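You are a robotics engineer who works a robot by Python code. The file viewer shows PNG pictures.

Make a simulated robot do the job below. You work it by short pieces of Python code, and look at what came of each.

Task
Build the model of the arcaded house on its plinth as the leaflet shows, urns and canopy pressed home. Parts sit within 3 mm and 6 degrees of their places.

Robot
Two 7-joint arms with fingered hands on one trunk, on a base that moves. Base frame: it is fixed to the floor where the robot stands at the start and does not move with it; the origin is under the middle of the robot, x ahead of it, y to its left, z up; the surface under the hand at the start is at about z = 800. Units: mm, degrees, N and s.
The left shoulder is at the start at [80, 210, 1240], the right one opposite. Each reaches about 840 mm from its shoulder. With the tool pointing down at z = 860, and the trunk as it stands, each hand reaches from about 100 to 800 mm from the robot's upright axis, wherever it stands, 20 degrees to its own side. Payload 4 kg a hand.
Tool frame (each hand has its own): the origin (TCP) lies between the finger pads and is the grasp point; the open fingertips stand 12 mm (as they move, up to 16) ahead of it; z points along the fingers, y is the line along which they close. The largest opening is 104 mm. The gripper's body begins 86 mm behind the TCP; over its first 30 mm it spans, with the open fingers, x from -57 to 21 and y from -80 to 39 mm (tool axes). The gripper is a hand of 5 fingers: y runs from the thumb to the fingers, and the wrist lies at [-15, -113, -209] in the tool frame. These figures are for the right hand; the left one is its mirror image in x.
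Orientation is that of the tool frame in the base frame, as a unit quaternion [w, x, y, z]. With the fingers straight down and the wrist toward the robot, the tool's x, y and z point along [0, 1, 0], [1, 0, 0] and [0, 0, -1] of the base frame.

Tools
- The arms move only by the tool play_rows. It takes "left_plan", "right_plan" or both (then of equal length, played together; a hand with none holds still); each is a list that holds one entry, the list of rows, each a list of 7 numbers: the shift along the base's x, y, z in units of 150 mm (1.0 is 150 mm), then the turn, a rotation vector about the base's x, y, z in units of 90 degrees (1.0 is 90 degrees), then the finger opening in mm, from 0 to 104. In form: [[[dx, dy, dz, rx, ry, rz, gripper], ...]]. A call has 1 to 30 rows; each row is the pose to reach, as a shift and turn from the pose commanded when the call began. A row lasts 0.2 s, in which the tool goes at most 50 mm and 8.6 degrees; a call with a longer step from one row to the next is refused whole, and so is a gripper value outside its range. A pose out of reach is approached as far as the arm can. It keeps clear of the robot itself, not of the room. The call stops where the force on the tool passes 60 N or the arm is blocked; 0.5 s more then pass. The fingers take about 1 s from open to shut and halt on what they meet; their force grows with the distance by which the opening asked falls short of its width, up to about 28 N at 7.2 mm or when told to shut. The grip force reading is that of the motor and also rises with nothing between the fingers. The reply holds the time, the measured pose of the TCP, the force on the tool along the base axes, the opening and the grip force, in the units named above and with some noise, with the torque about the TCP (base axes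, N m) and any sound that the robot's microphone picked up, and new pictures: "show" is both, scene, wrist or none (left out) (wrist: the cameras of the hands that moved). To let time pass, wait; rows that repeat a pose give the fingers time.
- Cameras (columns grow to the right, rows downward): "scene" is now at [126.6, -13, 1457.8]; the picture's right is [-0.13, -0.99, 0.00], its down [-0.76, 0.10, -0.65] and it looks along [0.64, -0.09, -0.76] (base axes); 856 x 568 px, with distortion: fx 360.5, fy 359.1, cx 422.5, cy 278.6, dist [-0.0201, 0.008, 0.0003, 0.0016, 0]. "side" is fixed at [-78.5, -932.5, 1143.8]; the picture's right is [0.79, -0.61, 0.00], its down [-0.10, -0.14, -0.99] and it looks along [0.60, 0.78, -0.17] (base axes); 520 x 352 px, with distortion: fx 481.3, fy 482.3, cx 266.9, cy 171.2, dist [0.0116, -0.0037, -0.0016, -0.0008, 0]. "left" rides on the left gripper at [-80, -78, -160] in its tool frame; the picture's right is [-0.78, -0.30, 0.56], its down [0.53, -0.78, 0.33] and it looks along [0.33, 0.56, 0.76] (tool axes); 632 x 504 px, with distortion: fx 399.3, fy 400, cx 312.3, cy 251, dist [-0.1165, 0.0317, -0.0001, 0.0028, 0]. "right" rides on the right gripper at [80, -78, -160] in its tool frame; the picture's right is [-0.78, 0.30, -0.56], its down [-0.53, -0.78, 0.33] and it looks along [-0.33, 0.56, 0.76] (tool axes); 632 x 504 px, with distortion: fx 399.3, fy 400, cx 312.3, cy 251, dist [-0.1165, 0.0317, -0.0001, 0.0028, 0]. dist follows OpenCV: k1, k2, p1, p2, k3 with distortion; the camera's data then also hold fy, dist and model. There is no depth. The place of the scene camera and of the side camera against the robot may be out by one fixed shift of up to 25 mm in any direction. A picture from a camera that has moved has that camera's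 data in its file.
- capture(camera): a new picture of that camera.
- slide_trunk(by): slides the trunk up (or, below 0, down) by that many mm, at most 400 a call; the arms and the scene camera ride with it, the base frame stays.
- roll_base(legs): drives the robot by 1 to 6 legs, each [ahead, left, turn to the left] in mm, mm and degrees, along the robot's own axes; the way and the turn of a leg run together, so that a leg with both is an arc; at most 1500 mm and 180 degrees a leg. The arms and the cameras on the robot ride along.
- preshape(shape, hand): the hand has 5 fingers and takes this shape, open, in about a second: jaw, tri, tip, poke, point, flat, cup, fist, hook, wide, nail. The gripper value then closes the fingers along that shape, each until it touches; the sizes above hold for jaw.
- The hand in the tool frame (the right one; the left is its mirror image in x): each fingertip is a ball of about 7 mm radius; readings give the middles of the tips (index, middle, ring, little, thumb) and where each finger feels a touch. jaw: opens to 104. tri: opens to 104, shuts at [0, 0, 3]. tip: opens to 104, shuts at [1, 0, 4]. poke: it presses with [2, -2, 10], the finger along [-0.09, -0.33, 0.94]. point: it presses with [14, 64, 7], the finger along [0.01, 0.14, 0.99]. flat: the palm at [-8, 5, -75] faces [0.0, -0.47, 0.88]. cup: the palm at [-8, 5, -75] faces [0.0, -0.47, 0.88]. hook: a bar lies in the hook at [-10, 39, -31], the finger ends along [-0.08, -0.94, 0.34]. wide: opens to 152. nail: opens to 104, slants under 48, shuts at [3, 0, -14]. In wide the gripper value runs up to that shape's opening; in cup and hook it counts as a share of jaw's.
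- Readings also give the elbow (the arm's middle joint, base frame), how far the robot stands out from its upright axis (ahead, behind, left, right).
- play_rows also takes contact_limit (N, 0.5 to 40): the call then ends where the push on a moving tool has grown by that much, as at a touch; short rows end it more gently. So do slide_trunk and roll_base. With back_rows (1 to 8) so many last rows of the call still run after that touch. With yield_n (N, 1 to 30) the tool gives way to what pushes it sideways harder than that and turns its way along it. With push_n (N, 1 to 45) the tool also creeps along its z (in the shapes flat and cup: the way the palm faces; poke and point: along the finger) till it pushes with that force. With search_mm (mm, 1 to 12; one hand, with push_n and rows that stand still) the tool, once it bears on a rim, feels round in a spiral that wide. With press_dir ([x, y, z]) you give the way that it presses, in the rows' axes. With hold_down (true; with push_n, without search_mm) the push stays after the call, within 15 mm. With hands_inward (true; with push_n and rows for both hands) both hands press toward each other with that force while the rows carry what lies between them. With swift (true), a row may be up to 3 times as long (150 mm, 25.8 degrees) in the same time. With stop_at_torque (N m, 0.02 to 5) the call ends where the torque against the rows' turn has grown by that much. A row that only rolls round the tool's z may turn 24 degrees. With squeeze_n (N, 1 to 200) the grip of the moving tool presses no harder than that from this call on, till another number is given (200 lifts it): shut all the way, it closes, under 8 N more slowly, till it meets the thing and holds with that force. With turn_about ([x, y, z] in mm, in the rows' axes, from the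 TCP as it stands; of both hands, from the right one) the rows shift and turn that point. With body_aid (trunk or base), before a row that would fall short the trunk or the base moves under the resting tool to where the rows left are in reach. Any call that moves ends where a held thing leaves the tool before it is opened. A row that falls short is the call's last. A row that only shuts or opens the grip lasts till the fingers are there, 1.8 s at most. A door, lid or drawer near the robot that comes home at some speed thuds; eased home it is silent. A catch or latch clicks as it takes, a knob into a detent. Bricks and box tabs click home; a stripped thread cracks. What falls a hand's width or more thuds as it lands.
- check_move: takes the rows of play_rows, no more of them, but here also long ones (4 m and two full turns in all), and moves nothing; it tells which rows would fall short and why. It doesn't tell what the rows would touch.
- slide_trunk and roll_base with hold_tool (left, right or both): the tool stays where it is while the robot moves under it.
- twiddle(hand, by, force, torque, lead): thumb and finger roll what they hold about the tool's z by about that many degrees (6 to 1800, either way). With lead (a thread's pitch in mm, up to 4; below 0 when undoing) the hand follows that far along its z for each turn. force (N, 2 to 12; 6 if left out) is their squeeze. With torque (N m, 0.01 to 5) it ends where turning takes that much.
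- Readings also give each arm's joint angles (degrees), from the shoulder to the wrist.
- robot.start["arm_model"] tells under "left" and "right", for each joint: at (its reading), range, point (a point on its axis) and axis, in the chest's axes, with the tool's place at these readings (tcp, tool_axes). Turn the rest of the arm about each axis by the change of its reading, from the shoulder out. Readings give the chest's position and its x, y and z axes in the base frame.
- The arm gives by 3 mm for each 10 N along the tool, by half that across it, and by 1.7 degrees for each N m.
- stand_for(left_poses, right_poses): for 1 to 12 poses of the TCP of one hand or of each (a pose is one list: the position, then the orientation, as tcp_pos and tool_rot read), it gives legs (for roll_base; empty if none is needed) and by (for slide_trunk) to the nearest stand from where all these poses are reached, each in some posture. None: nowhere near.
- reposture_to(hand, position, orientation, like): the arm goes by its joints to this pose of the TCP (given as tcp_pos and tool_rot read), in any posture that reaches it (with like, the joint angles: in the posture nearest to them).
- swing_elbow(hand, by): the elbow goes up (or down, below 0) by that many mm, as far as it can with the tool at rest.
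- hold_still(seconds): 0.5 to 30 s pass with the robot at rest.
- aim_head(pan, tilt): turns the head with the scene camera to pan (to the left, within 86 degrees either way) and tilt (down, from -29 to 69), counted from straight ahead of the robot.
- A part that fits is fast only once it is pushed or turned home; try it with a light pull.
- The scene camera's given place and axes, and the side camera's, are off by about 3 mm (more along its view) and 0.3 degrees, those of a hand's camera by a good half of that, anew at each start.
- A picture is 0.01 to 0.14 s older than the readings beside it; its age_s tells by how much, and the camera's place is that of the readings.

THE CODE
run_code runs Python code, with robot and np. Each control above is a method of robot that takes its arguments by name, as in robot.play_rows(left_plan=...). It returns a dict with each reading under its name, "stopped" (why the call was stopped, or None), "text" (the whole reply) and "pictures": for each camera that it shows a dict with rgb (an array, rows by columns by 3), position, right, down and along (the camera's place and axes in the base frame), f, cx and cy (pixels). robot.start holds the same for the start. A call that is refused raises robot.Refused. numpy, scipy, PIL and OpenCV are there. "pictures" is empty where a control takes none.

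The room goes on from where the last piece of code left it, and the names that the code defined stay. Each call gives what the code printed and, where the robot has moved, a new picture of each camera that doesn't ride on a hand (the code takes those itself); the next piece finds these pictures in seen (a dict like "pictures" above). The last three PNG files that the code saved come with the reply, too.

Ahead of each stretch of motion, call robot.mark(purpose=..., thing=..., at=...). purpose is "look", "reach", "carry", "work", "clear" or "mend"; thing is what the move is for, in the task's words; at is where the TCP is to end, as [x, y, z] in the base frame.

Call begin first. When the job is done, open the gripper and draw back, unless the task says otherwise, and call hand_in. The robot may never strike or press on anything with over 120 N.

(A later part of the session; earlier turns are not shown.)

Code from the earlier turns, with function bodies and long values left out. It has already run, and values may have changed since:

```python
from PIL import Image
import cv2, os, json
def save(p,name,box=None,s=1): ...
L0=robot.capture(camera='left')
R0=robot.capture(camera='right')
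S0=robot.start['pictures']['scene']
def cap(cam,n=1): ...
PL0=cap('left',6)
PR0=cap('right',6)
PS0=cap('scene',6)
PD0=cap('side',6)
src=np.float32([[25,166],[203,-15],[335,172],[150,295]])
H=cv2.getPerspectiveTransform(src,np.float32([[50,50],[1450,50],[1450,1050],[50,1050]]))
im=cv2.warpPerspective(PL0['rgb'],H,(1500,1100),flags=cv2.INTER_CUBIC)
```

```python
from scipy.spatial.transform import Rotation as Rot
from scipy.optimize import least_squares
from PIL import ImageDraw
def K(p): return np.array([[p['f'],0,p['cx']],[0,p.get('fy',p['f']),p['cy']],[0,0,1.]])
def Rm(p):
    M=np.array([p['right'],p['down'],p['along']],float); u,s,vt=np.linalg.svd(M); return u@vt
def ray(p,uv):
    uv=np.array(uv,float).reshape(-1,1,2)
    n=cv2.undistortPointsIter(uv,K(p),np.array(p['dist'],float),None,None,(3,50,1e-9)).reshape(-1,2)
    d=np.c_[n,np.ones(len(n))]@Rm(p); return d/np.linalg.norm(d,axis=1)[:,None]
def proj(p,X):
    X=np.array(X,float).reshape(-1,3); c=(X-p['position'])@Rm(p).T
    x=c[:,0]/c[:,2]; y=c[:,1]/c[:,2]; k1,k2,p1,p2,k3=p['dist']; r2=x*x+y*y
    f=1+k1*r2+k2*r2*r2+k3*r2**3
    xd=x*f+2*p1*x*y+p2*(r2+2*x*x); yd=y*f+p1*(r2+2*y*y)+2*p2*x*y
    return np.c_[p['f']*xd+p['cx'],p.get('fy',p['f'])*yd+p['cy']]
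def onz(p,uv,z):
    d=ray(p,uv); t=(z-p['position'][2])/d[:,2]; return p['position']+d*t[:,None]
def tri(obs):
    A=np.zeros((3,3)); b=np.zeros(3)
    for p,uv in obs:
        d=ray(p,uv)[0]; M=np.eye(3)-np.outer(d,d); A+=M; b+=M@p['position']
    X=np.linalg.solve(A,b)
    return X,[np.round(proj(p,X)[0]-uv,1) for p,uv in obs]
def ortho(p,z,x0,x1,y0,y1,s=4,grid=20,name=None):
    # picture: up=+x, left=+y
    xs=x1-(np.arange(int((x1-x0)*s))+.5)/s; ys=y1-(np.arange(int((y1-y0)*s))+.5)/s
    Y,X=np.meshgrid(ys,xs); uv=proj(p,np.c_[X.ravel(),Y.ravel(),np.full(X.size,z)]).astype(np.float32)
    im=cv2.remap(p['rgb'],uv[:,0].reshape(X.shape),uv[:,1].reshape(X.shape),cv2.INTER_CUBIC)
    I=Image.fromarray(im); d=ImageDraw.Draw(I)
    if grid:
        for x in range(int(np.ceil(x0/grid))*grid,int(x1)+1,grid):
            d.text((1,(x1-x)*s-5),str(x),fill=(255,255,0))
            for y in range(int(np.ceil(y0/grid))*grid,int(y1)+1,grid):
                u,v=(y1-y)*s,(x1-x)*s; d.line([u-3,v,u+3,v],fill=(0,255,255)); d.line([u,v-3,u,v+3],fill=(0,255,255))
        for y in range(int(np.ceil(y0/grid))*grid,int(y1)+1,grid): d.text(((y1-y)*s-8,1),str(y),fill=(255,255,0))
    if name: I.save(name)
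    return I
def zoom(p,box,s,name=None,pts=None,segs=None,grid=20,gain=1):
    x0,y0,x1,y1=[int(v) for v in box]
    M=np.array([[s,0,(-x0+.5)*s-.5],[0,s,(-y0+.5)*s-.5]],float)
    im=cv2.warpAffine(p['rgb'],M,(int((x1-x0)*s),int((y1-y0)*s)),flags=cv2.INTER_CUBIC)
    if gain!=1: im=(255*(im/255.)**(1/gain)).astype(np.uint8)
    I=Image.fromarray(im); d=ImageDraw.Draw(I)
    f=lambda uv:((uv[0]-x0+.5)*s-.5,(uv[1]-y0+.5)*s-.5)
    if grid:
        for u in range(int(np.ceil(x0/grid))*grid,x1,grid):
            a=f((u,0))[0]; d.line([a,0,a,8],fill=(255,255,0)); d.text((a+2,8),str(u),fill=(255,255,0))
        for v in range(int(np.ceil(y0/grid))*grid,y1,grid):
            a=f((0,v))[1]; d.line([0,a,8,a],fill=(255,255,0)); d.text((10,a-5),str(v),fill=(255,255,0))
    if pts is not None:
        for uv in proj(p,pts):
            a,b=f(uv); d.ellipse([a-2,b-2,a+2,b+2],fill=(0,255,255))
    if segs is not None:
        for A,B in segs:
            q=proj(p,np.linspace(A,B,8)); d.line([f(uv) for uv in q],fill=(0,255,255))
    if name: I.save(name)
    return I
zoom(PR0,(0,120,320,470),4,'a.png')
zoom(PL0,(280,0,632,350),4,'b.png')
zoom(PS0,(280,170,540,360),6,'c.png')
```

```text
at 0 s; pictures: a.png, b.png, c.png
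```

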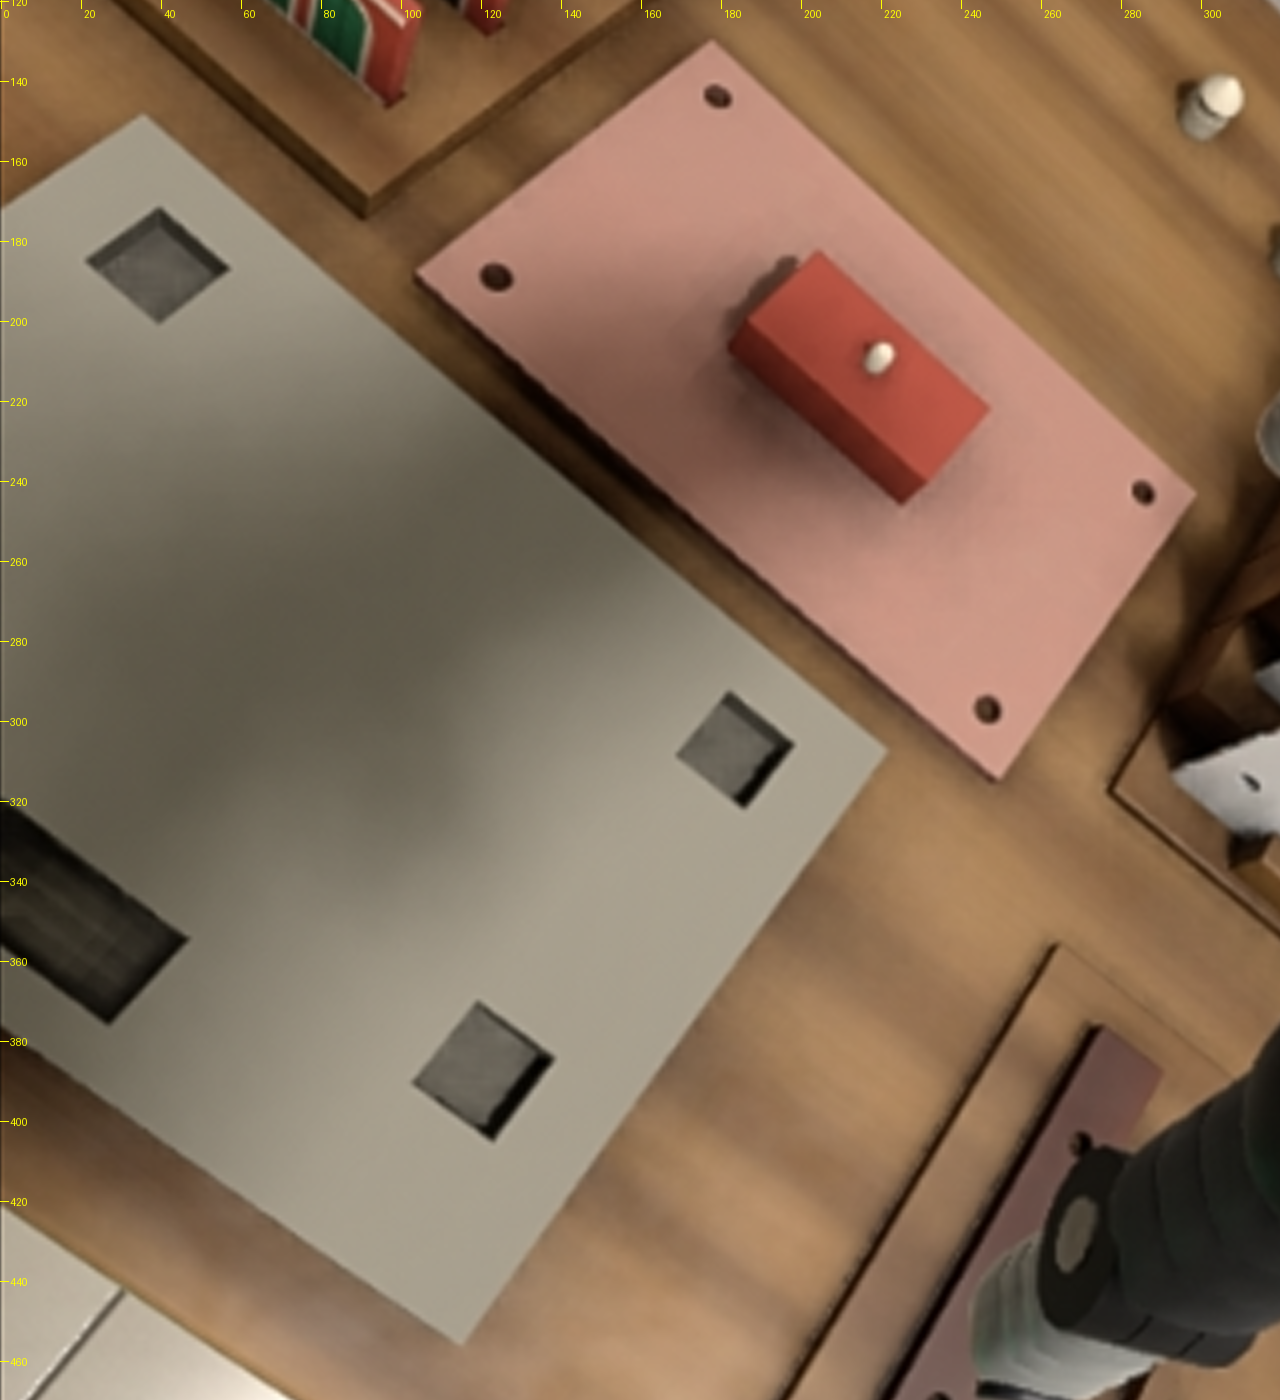

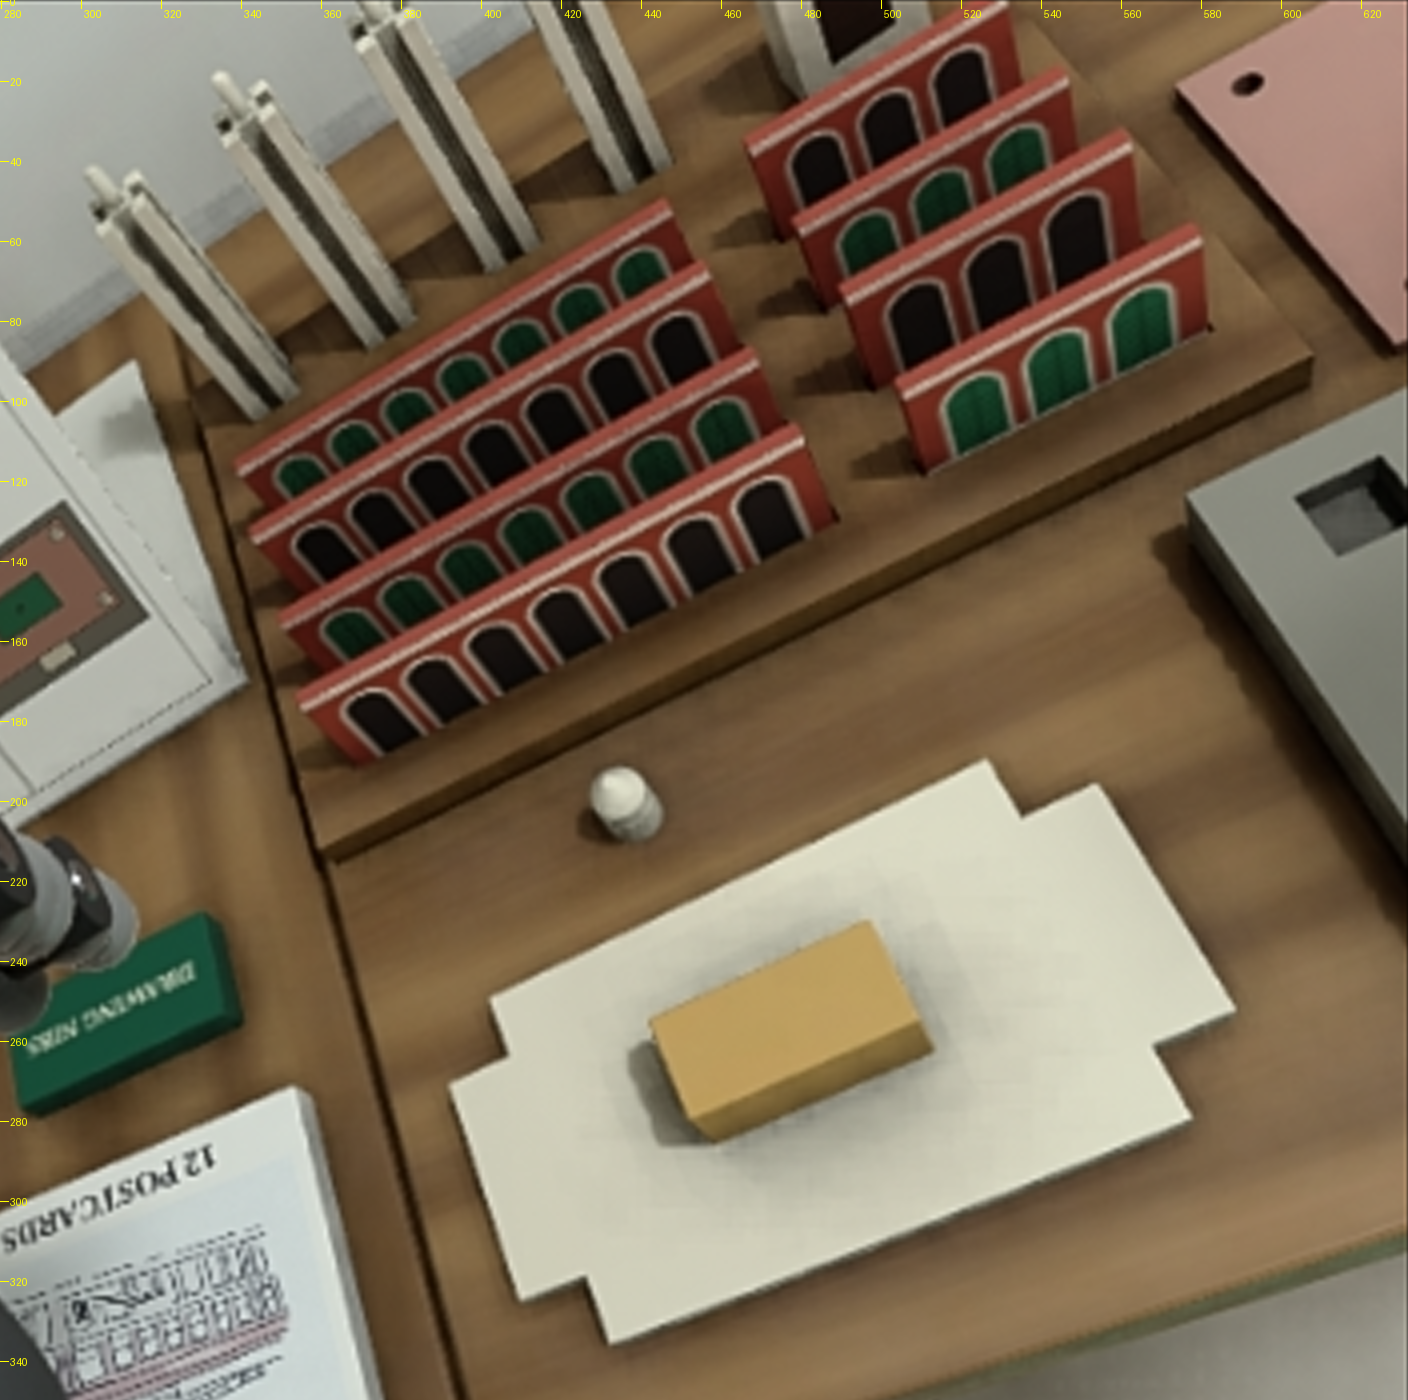

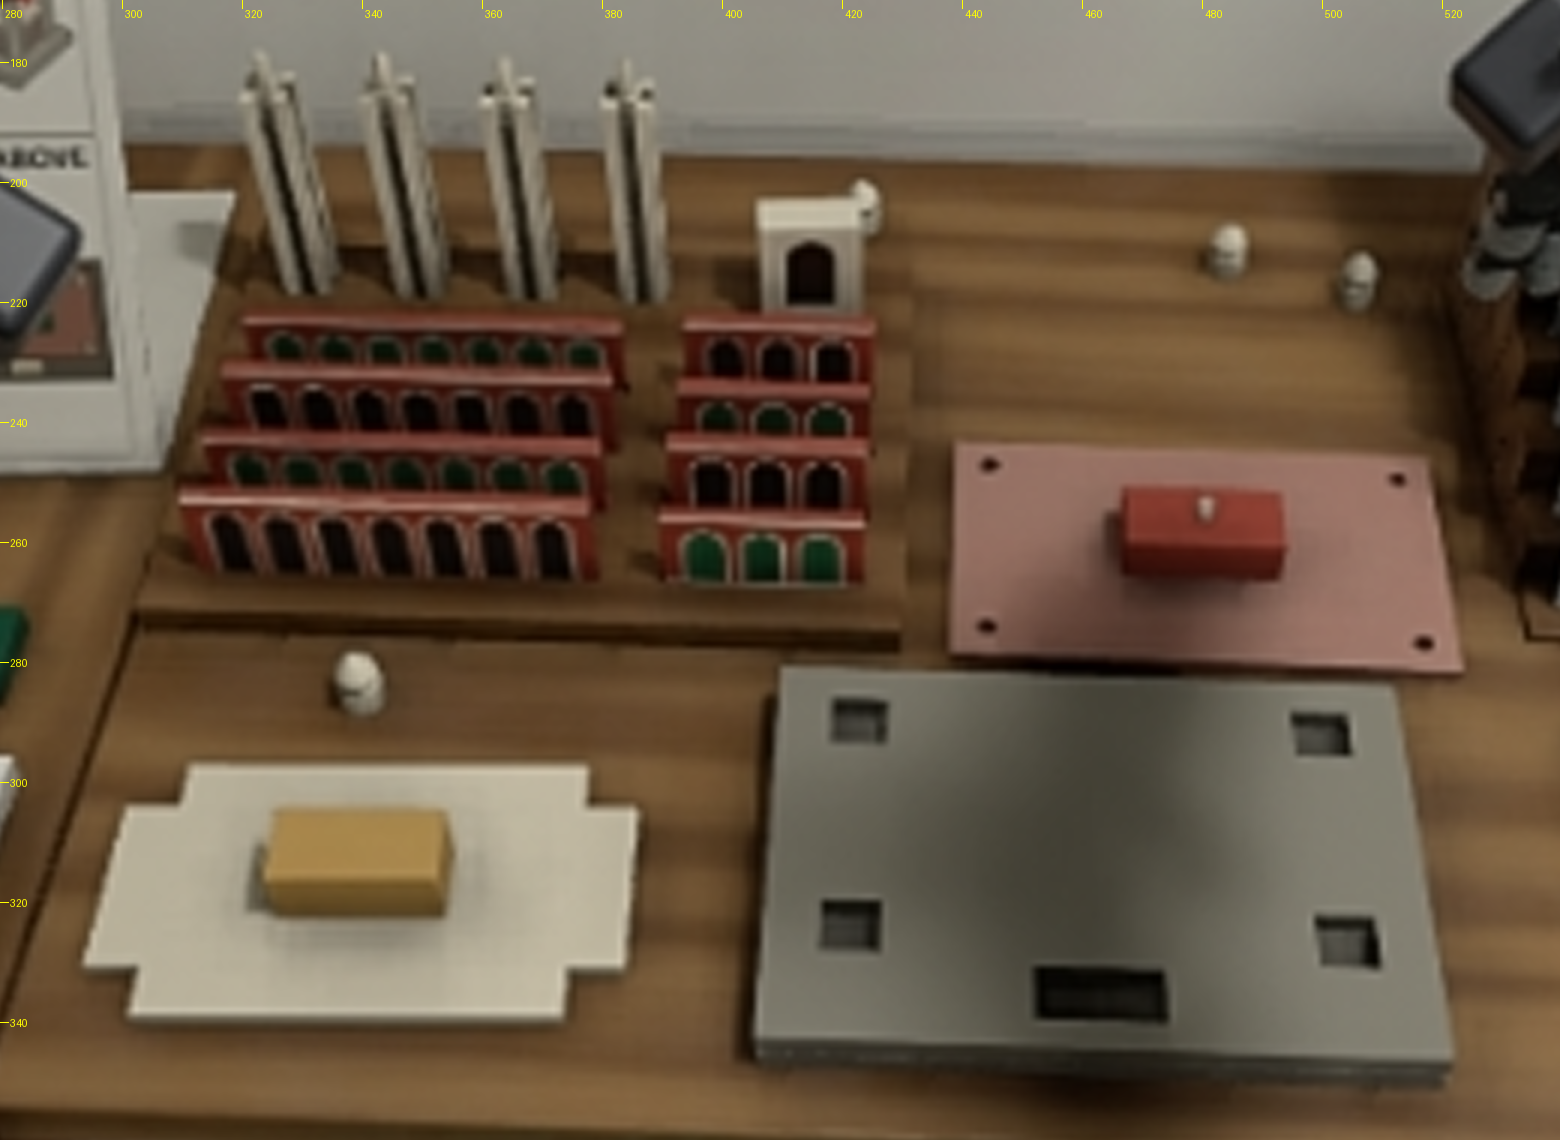

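```python
def zc(box,s): return lambda X,Y:np.array([box[0]+(X+.5)/s-.5,box[1]+(Y+.5)/s-.5])
r=zc((0,120),4); l=zc((280,0),4); sc=zc((280,170),6)
np.set_printoptions(precision=1,suppress=True,linewidth=150)
for n,a,b in [('plinthFL',r(143,113),l(1187,495)),('holeFL fl',r(159,207),l(1381,456)),('hole fl2',r(86,261),l(1294,498)),('roofFL',r(712,40),l(1176,87)),('roofhole',r(717,96),l(1247,83)),('rack',r(369,199),l(1313,354))]:
    print(n,tri([(PR0,a),(PL0,b)]))
print(PR0['position'],PL0['position'])
```

```text
plinthFL (array([638.4, -54. , 822.9]), [array([-0.1,  0.2]), array([-0.2, -0.2])])
holeFL fl (array([607.1, -79.2, 847.5]), [array([-1.4,  2.5]), array([-1.9, -2. ])])
hole fl2 (array([607.3, -67.3, 829.9]), [array([ 4.4, -9.1]), array([7. , 6.3])])
roofFL (array([ 764.4, -141.7,  808.2]), [array([-0.3,  0.5]), array([-0.3, -0.4])])
roofhole (array([ 748.4, -152.5,  809.3]), [array([-0. ,  0.1]), array([-0. , -0.1])])
rack (array([ 656.2, -102.3,  815.9]), [array([ 0.2, -0.3]), array([0.2, 0.2])])
[ 450.8 -188.6 1193.8] [ 406.4   94.2 1218. ]
at 0 s; pictures: none, as the robot has not moved
```

```python
pts=[]
for n,a,b,c in [('plinthFL',r(143,113),l(1187,495),sc(781,667)),('holeFL fl',r(159,207),l(1294,498),sc(832,699)),('hole fr',r(230,268),l(1381,456),sc(887,700)),('hole nl',r(86,261),l(1339,555),sc(830,742)),('roofFL',r(712,40),l(1176,87),sc(955,442)),('roofhole',r(717,96),l(1247,83),sc(989,464)),('rack',r(369,199),l(1313,354),sc(900,632))]:
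    X,e=tri([(PR0,a),(PL0,b)]); print(n,X,e,proj(PS0,X)[0]-c); pts.append((X,c))
for a,c in [(r(888,750),sc(1395,686)),(r(461,1346),sc(1453,1058))]:
    X=onz(PR0,a,823)[0]; print(X,proj(PS0,X)[0]-c); pts.append((X,c))
def f(d):
    q=dict(PS0); q['position']=PS0['position']+d
    return np.concatenate([proj(q,X)[0]-c for X,c in pts])
s_=least_squares(f,[0,0,0]); print(s_.x,s_.fun)
DS=s_.x
PS=dict(PS0); PS['position']=PS0['position']+DS
ortho(PR0,823,440,800,-340,-20,3.5,name='a.png')
ortho(PL0,816,440,900,-140,220,3,name='b.png')
ortho(PS,816,440,900,-340,220,2.5,name='c.png')
```

```text
plinthFL [638.4 -54.  822.9] [array([-0.1,  0.2]), array([-0.2, -0.2])] [0.7 6. ]
holeFL fl [621.3 -70.6 822.1] [array([-0. ,  0.1]), array([-0., -0.])] [0.4 6. ]
hole fr [618.  -90.8 822.1] [array([-0.,  0.]), array([-0., -0.])] [0.4 6. ]
hole nl [601.2 -67.5 822.6] [array([ 0.1, -0.3]), array([0.2, 0.2])] [0.5 5.9]
roofFL [ 764.4 -141.7  808.2] [array([-0.3,  0.5]), array([-0.3, -0.4])] [0.7 5.5]
roofhole [ 748.4 -152.5  809.3] [array([-0. ,  0.1]), array([-0. , -0.1])] [0.3 5.5]
rack [ 656.2 -102.3  815.9] [array([ 0.2, -0.3]), array([0.2, 0.2])] [0.8 5.7]
[ 599.8 -279.3  823. ] [-0.1  5.7]
[ 443.1 -252.4  823. ] [0.2 6.8]
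[ -8.2  -0.1 -11.4] [ 0.1  0.1 -0.1  0.  -0.1  0.1 -0.1 -0.1  0.3  0.  -0.1  0.1  0.3 -0.1 -0.2 -0.3  0.   0.3]
at 0 s; pictures: a.png, b.png, c.png
```

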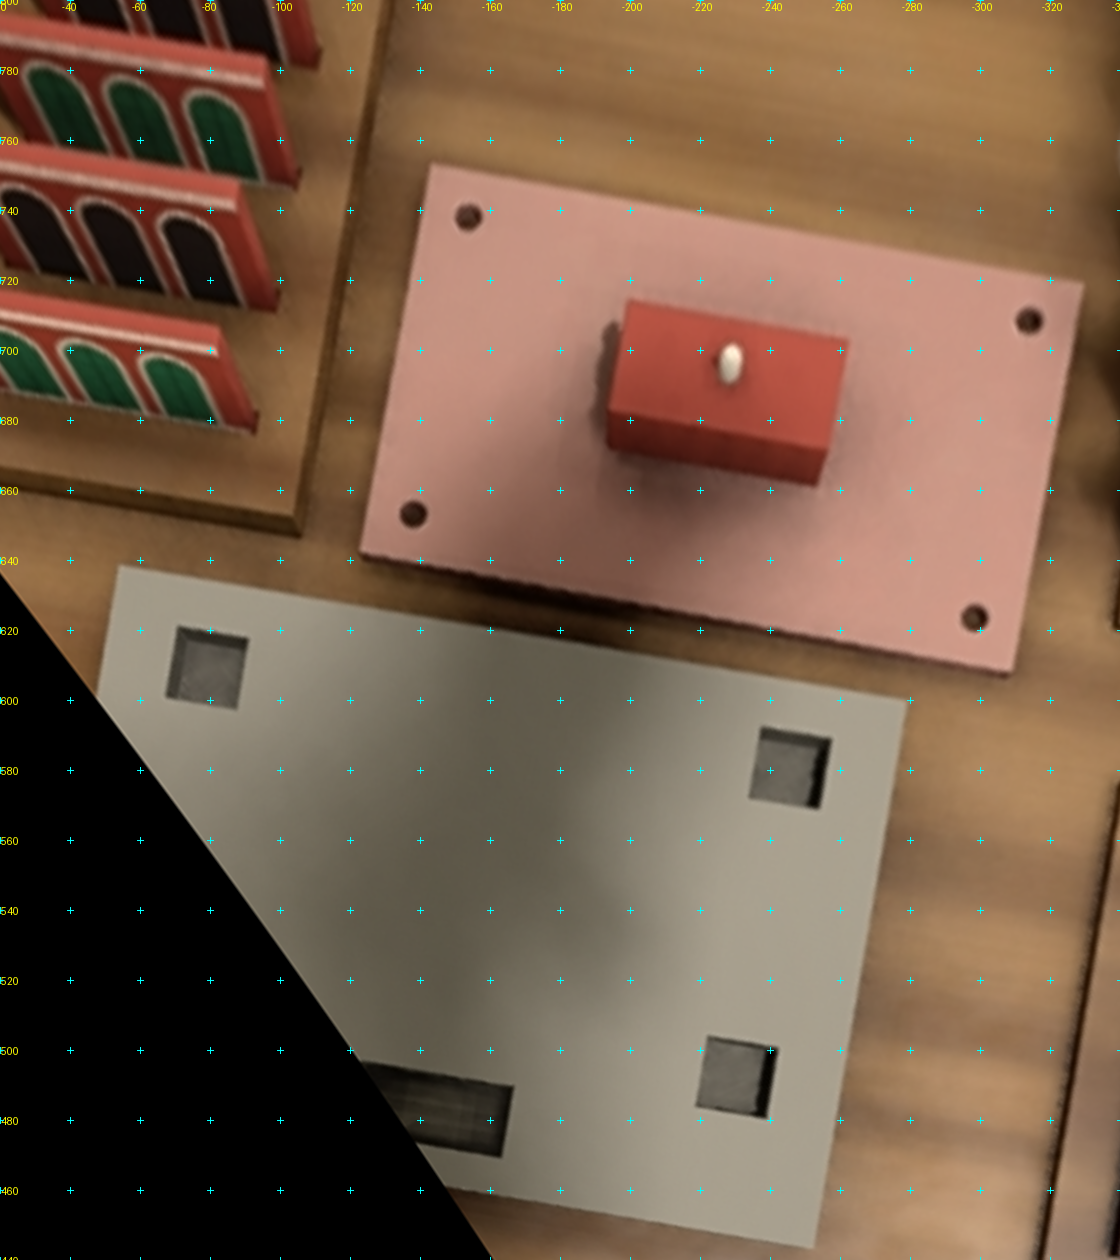

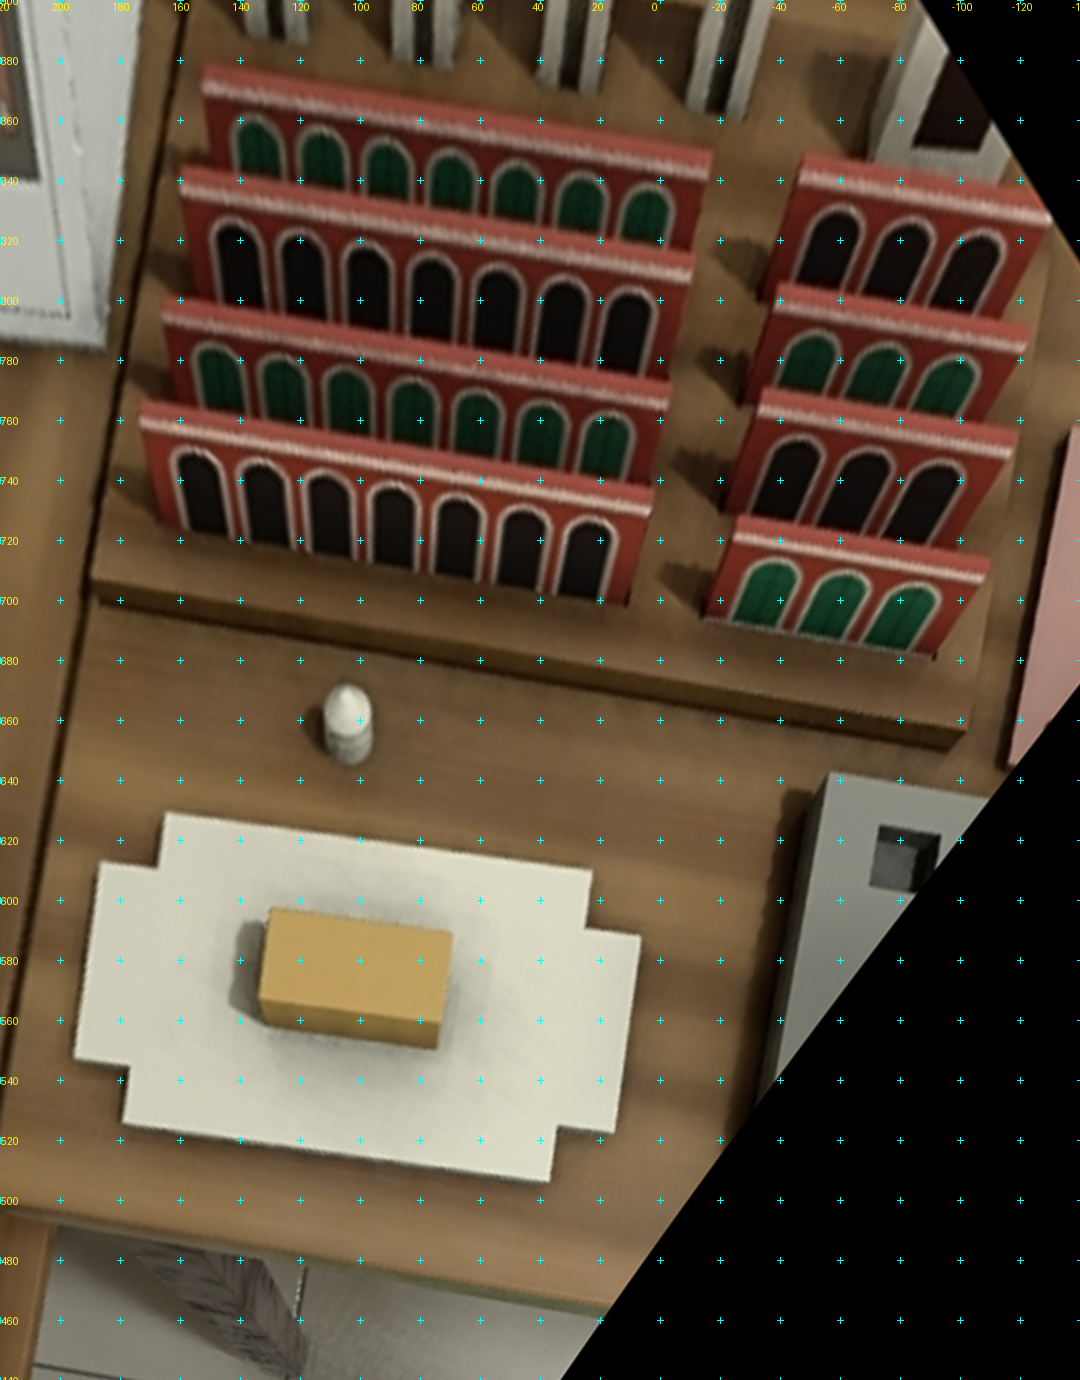

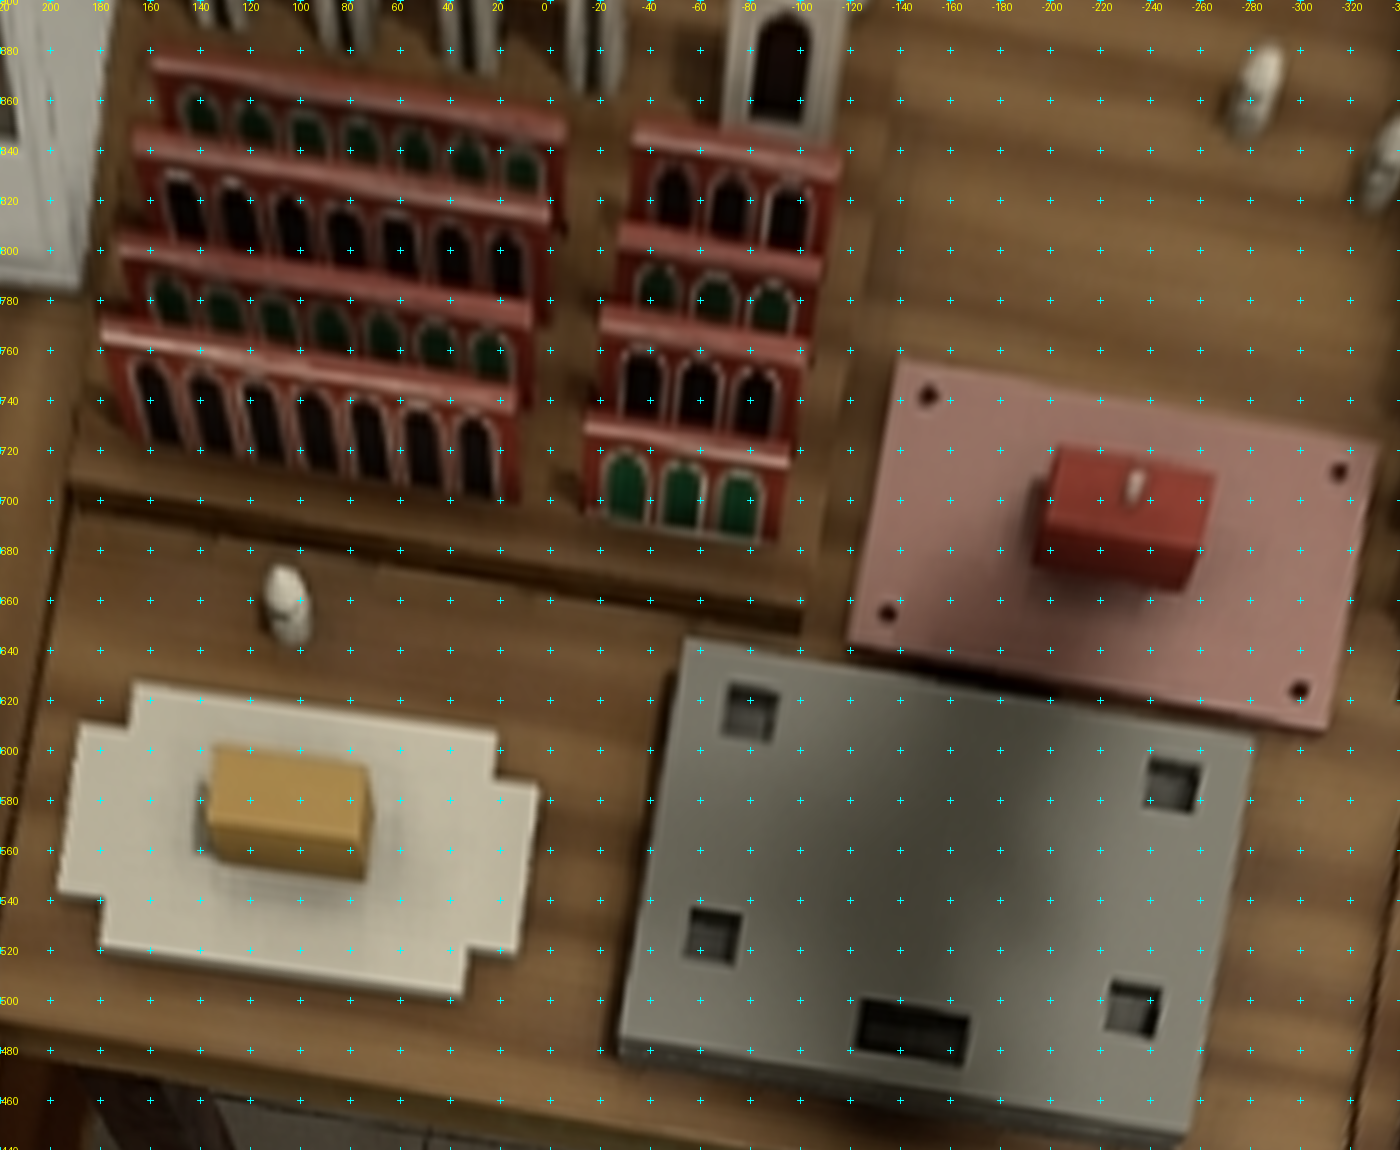

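```python
import time
for i in range(4):
    q=robot.capture(camera='left'); p=q['pictures']['left']; print(p['position'].tolist(),p['along'].tolist(),q['taken'],q['text'][:300])
PL0=cap('left',16); PR0=cap('right',16)
zoom(PL0,(290,0,460,120),8,'a.png',grid=10)
zoom(PR0,(20,0,350,200),4.5,'b.png',grid=10)
zoom(PD0,(245,145,395,235),10,'c.png',grid=10)
```

```text
[406.4, 94.2, 1218.0] [0.5546, 0.3328, -0.7627]  taken
[406.4, 94.2, 1218.0] [0.5546, 0.3328, -0.7627]  taken
[406.4, 94.2, 1218.0] [0.5546, 0.3328, -0.7627]  taken
[406.4, 94.2, 1218.0] [0.5546, 0.3328, -0.7627]  taken
at 0 s; pictures: a.png, b.png, c.png
```

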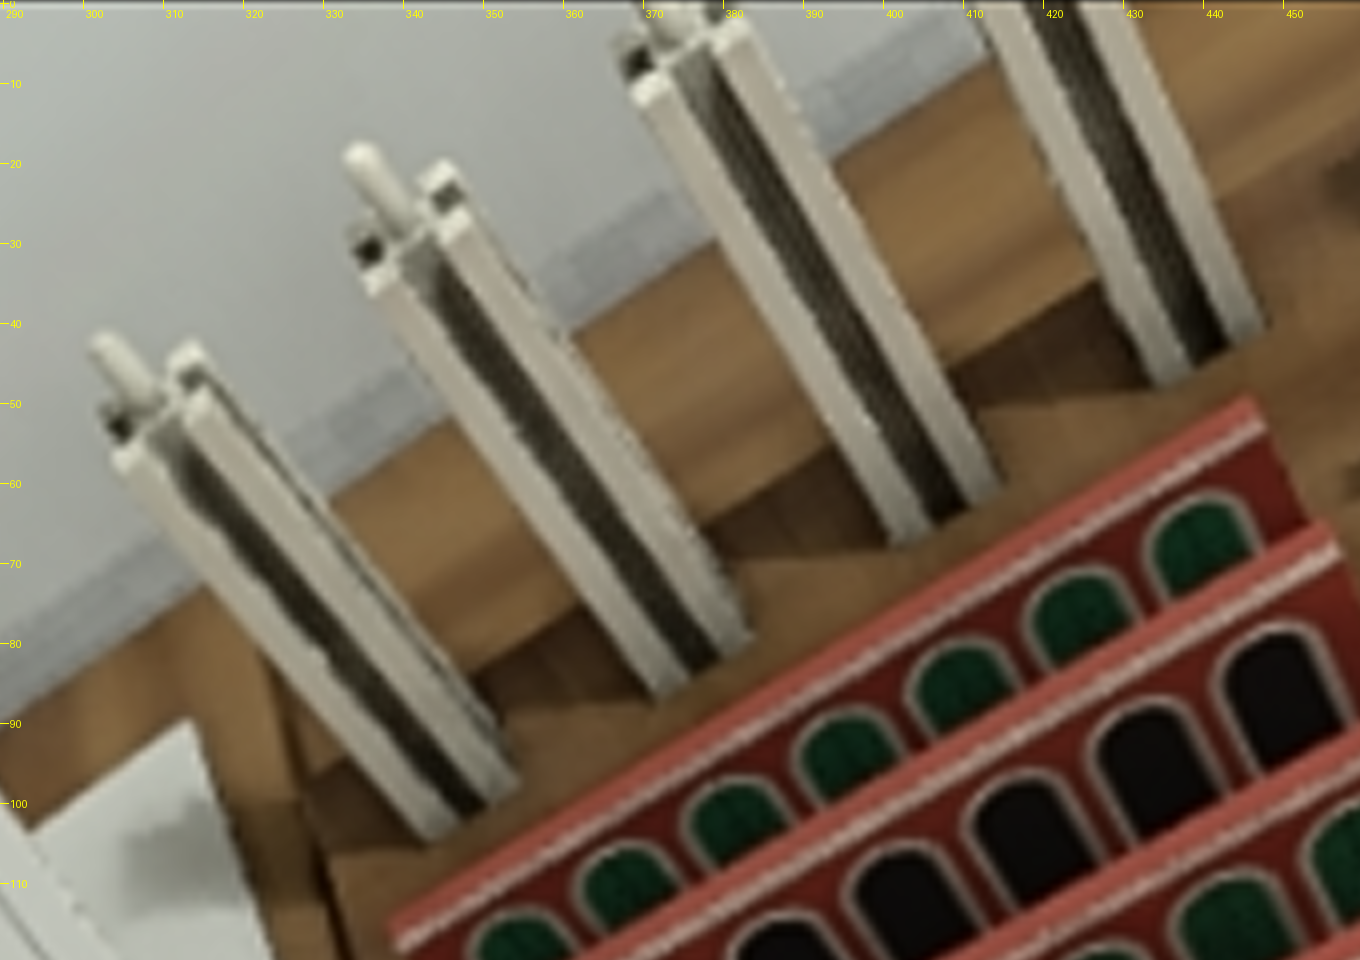

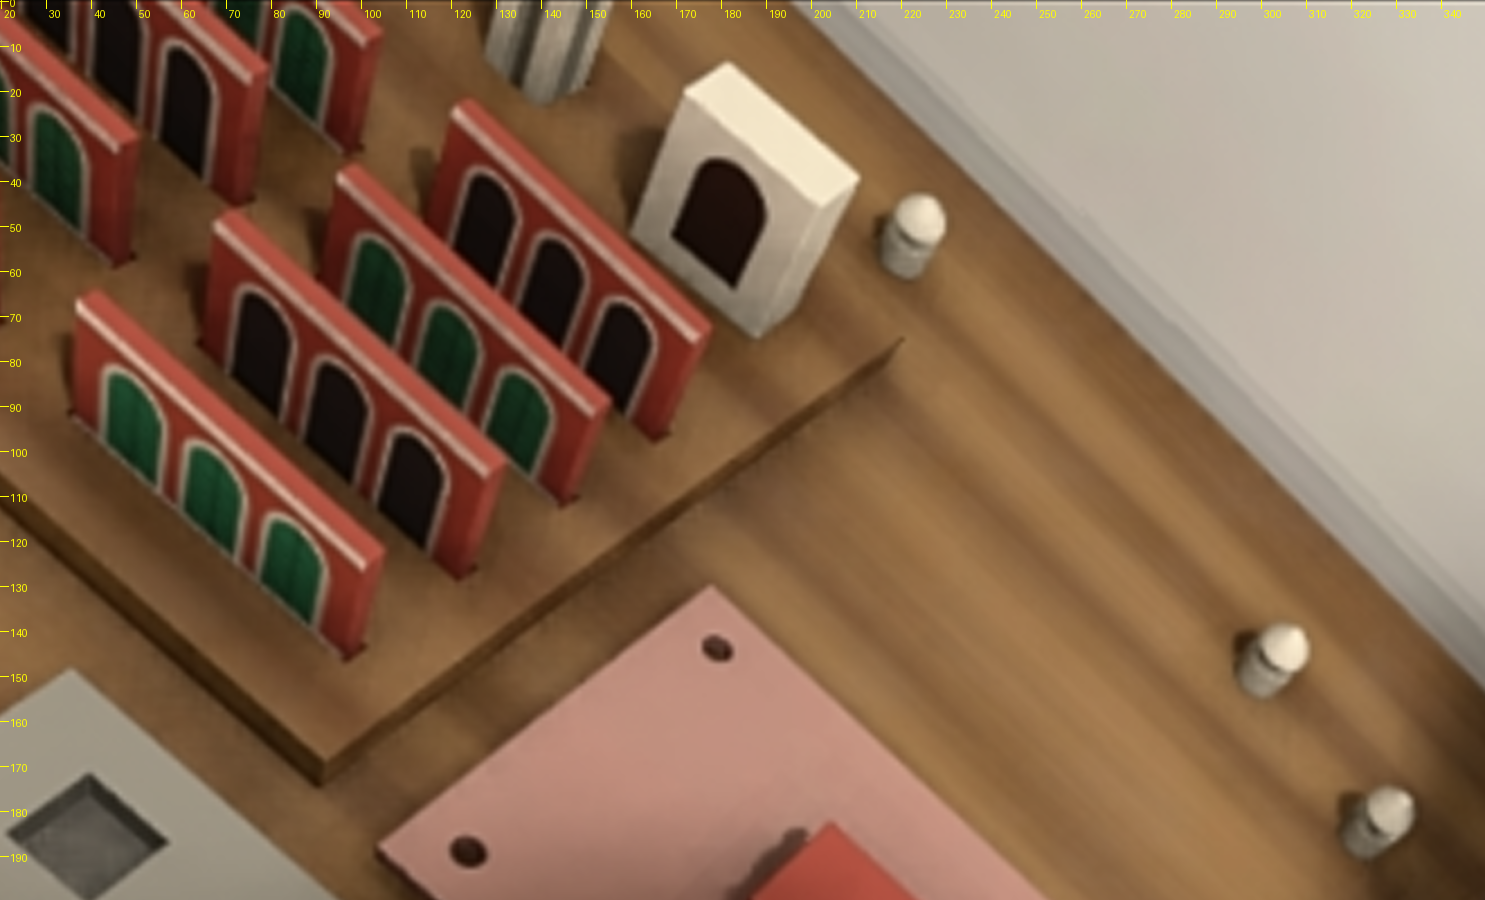

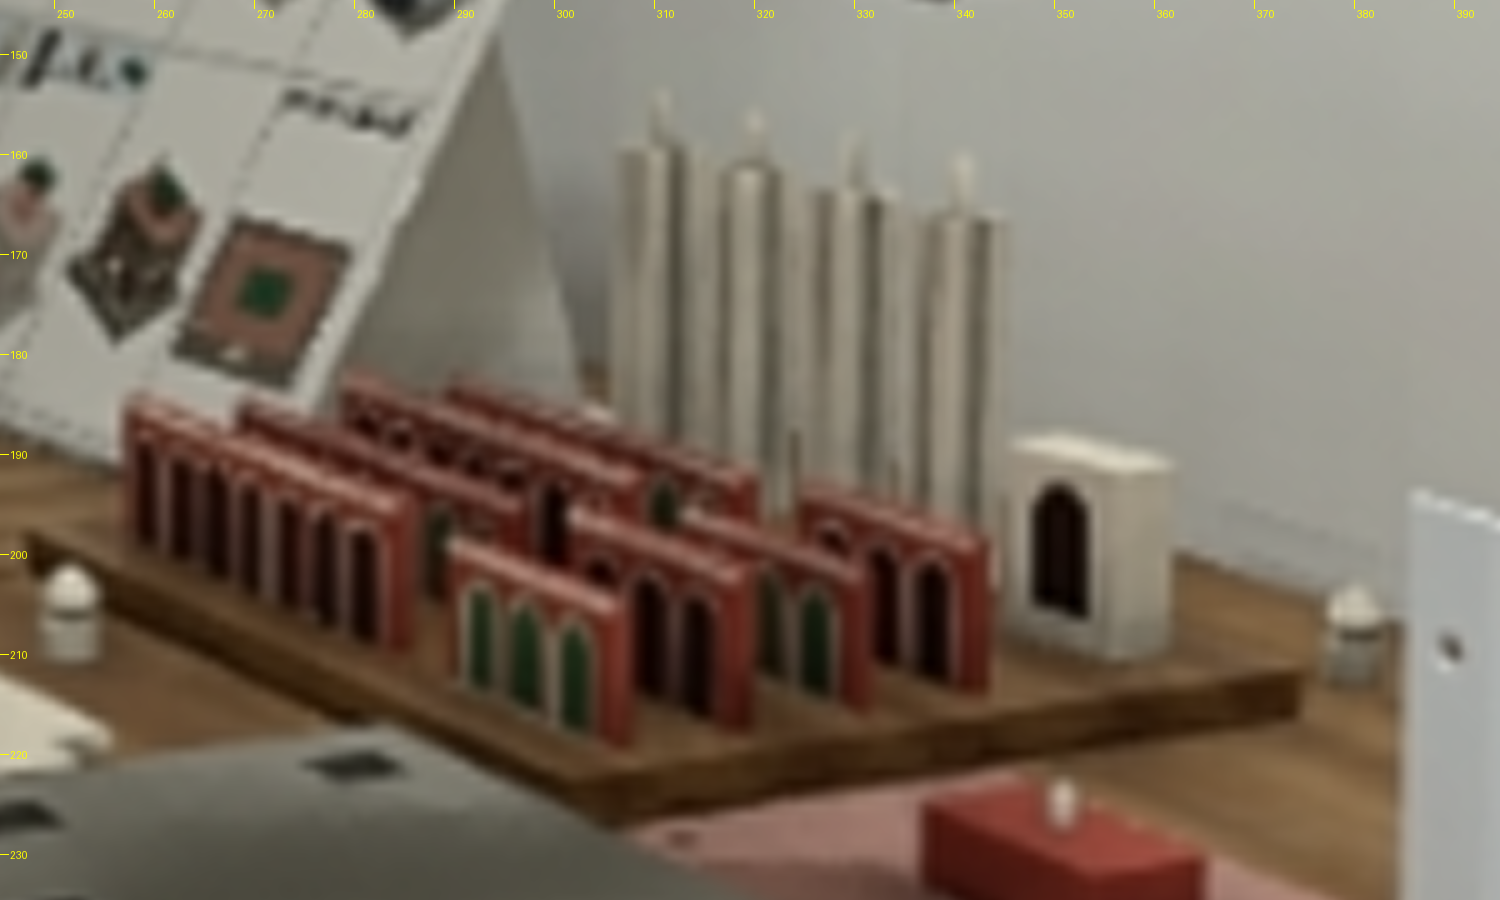

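```python
sd=zc((180,90),5); sd2=zc((245,145),10); l2=zc((290,0),8); r2=zc((20,0),4.5)
nl=onz(PS,sc(756,1039),823)[0]
P=[(np.array([638.4,-54,822.9]),sd(522,638)),(np.array([599.8,-279.3,823]),sd(798,772)),(np.array([443.1,-252.4,823]),sd(452,838)),(nl,sd(216,683)),(np.array([656.2,-102.3,815.9]),sd2(590,783))]
def f(d):
    q=dict(PD0); q['position']=PD0['position']+d
    return np.concatenate([proj(q,X)[0]-c for X,c in P])
s_=least_squares(f,[0,0,0]); print('side',s_.x,s_.fun); DD=s_.x
PD=dict(PD0); PD['position']=PD0['position']+DD
TH=-9.7
def Rz(a): return Rot.from_euler('z',a,degrees=True).as_matrix()
def T(X): return np.array(X)@Rz(TH)   # base->table
def B(U): return np.array(U)@Rz(TH).T
def show(n,obs):
    X,e=tri(obs); print(n,X,'uv',T(X),np.abs(e).max()); return X
show('peg1',[(PL0,l2(105,343)),(PS,sc(262,55)),(PD,sd2(660,90))])
show('peg2',[(PL0,l2(360,150)),(PS,sc(382,56)),(PD,sd2(756,110))])
show('peg3',[(PS,sc(504,60)),(PD,sd2(856,133))])
show('peg4',[(PS,sc(626,64)),(PD,sd2(964,153))])
show('col1 top nl',[(PL0,l2(122,472)),(PS,sc(243,102)),(PD,sd2(620,150))])
for a in [(428,845),(520,782),(662,703),(755,638),(897,548),(1002,483),(1162,389),(1270,323)]: print(T(onz(PL0,l2(*a),816)[0]))
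for n,a,b in [('s1 nr',r2(367,567),l(1203,240)),('s1 nl',r2(77,303),l(901,393)),('s1 fl',r2(95,289),l(895,379)),('s1 fr',r2(386,551),l(1196,224)),
   ('s2 nr',r2(488,478),l(1133,143)),('s2 nl',r2(214,222),l(846,296)),('s3 nr',r2(594,414),l(1069,82)),('s3 nl',r2(336,177),l(799,231)),('s4 nl',r2(451,111),l(750,150)),
   ('L2 nr',r2(119,145),l(758,360)),('L3 nr',r2(250,77),l(710,273)),('L4 nr',r2(367,42),l(670,211))]:
    show(n,[(PR0,a),(PL0,b)])
show('L1 nr',[(PS,sc(588,505)),(PL0,l(804,438))]); show('L1 nl',[(PS,sc(181,497)),(PL0,l(301,707))])
show('porch nr',[(PR0,r2(821,207)),(PS,sc(861,228)),(PD,sd2(1112,470))])
show('porch nl',[(PR0,r2(685,92)),(PS,sc(757,226)),(PD,sd2(1003,443))])
show('porch fr',[(PR0,r2(860,178)),(PD,sd2(1175,462))])
show('urnA top',[(PL0,l(614,778)),(PD,sd2(72,565)),(PS,sc(355,660))])
show('urnB top',[(PR0,r2(925,203)),(PD,sd2(1355,584)),(PS,sc(862,183))])
show('urnC top',[(PR0,r2(1292,633)),(PS,sc(1232,228))])
show('urnD top',[(PR0,r2(1397,795)),(PS,sc(1362,256))])
show('roof peg',[(PR0,r(883,350)),(PD,sd2(1063,782)),(PS,sc(1207,500))])
show('roof blk nl',[(PR0,r(748,319)),(PD,sd2(920,798))])
show('roof blk nr',[(PR0,r(925,481)),(PD,sd2(1088,878))])
show('floor blk nr',[(PL0,l(918,1017)),(PS,sc(441,879)),(PD,sd(221,600))])
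show('floor nr',[(PL0,l(1192,1118)),(PS,sc(565,1018))])
for X in [[638.4,-54,822.9],[599.8,-279.3,823],[443.1,-252.4,823],nl]: print(T(X))
```

```text
side [ -8.5   7.6 -10.8] [-0.6  0.2  0.9 -0.1  0.8 -0.4 -0.   0.  -1.4  0.4]
peg1 [891.9 126.2 937.6] uv [857.9 274.7 937.6] 1.1
peg2 [884.9  77.7 937.6] uv [859.2 225.7 937.6] 0.9
peg3 [877.4  29.2 937.4] uv [859.9 176.6 937.4] 0.2
peg4 [868.9 -19.8 937.7] uv [859.8 126.9 937.7] 0.6
col1 top nl [887.  137.2 919.6] uv [851.2 284.7 919.6] 0.5
[852.4 285.6 816. ]
[853.6 265.1 816. ]
[851.3 235.7 816. ]
[853. 216. 816.]
[853.4 187.4 816. ]
[853.5 166.9 816. ]
[852.6 136.8 816. ]
[852.7 116.9 816. ]
s1 nr [680.6 -90.6 851. ] uv [686.1  25.4 851. ] 0.3
s1 nl [693.5 -14.1 852.7] uv [686.  103.  852.7] 0.2
s1 fl [697.5 -15.  854.4] uv [690.  102.7 854.4] 0.0
s1 fr [684.9 -91.7 852.9] uv [690.6  25.  852.9] 0.6
s2 nr [715.  -96.8 855.7] uv [721.   25.  855.7] 0.1
s2 nl [727.6 -20.5 857.8] uv [720.7 102.4 857.8] 0.3
s3 nr [ 750.7 -102.7  851.3] uv [757.2  25.3 851.3] 0.5
s3 nl [763.  -26.4 852.7] uv [756.5 102.6 852.7] 0.1
s4 nl [797.5 -32.5 857.1] uv [791.6 102.3 857.1] 0.1
L2 nr [732.6   6.  853.2] uv [721.1 129.3 853.2] 0.4
L3 nr [767.3  -0.3 857.1] uv [756.4 129.  857.1] 0.5
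L4 nr [803.5  -6.1 852.1] uv [793.1 129.3 852.1] 0.4
L1 nr [694.8  12.5 860.9] uv [682.7 129.3 860.9] 1.0
L1 nl [716.2 163.5 865.6] uv [678.4 281.9 865.6] 0.1
porch nr [ 833.1 -110.7  871.2] uv [839.8  31.3 871.2] 1.2
porch nl [838.9 -67.7 870.4] uv [838.3  74.6 870.4] 1.1
porch fr [ 853.  -113.3  870.7] uv [859.9  32.1 870.7] 0.1
urnA top [657.2 103.  831.2] uv [630.5 212.3 831.2] 0.8
urnB top [ 915.4 -122.   830.1] uv [922.8  34.  830.1] 0.8
urnC top [ 855.2 -279.4  836.2] uv [ 890.  -131.3  836.2] 0.3
urnD top [ 819.  -326.7  844.7] uv [ 862.3 -184.   844.7] 0.4
roof peg [ 687.6 -227.1  839.8] uv [ 716.  -108.   839.8] 0.2
roof blk nl [ 678.  -193.8  830.5] uv [701.  -76.8 830.5] 0.4
roof blk nr [ 667.1 -254.5  828.8] uv [ 700.4 -138.4  828.8] 0.6
floor blk nr [552.1  73.9 830.9] uv [531.8 165.8 830.9] 1.5
floor nr [509.   35.2 803.5] uv [495.8 120.5 803.5] 0.1
[638.4  54.3 822.9]
[ 638.3 -174.2  823. ]
[ 479.3 -174.1  823. ]
[478.7  53.4 823. ]
at 0 s; pictures: none, as the robot has not moved
```

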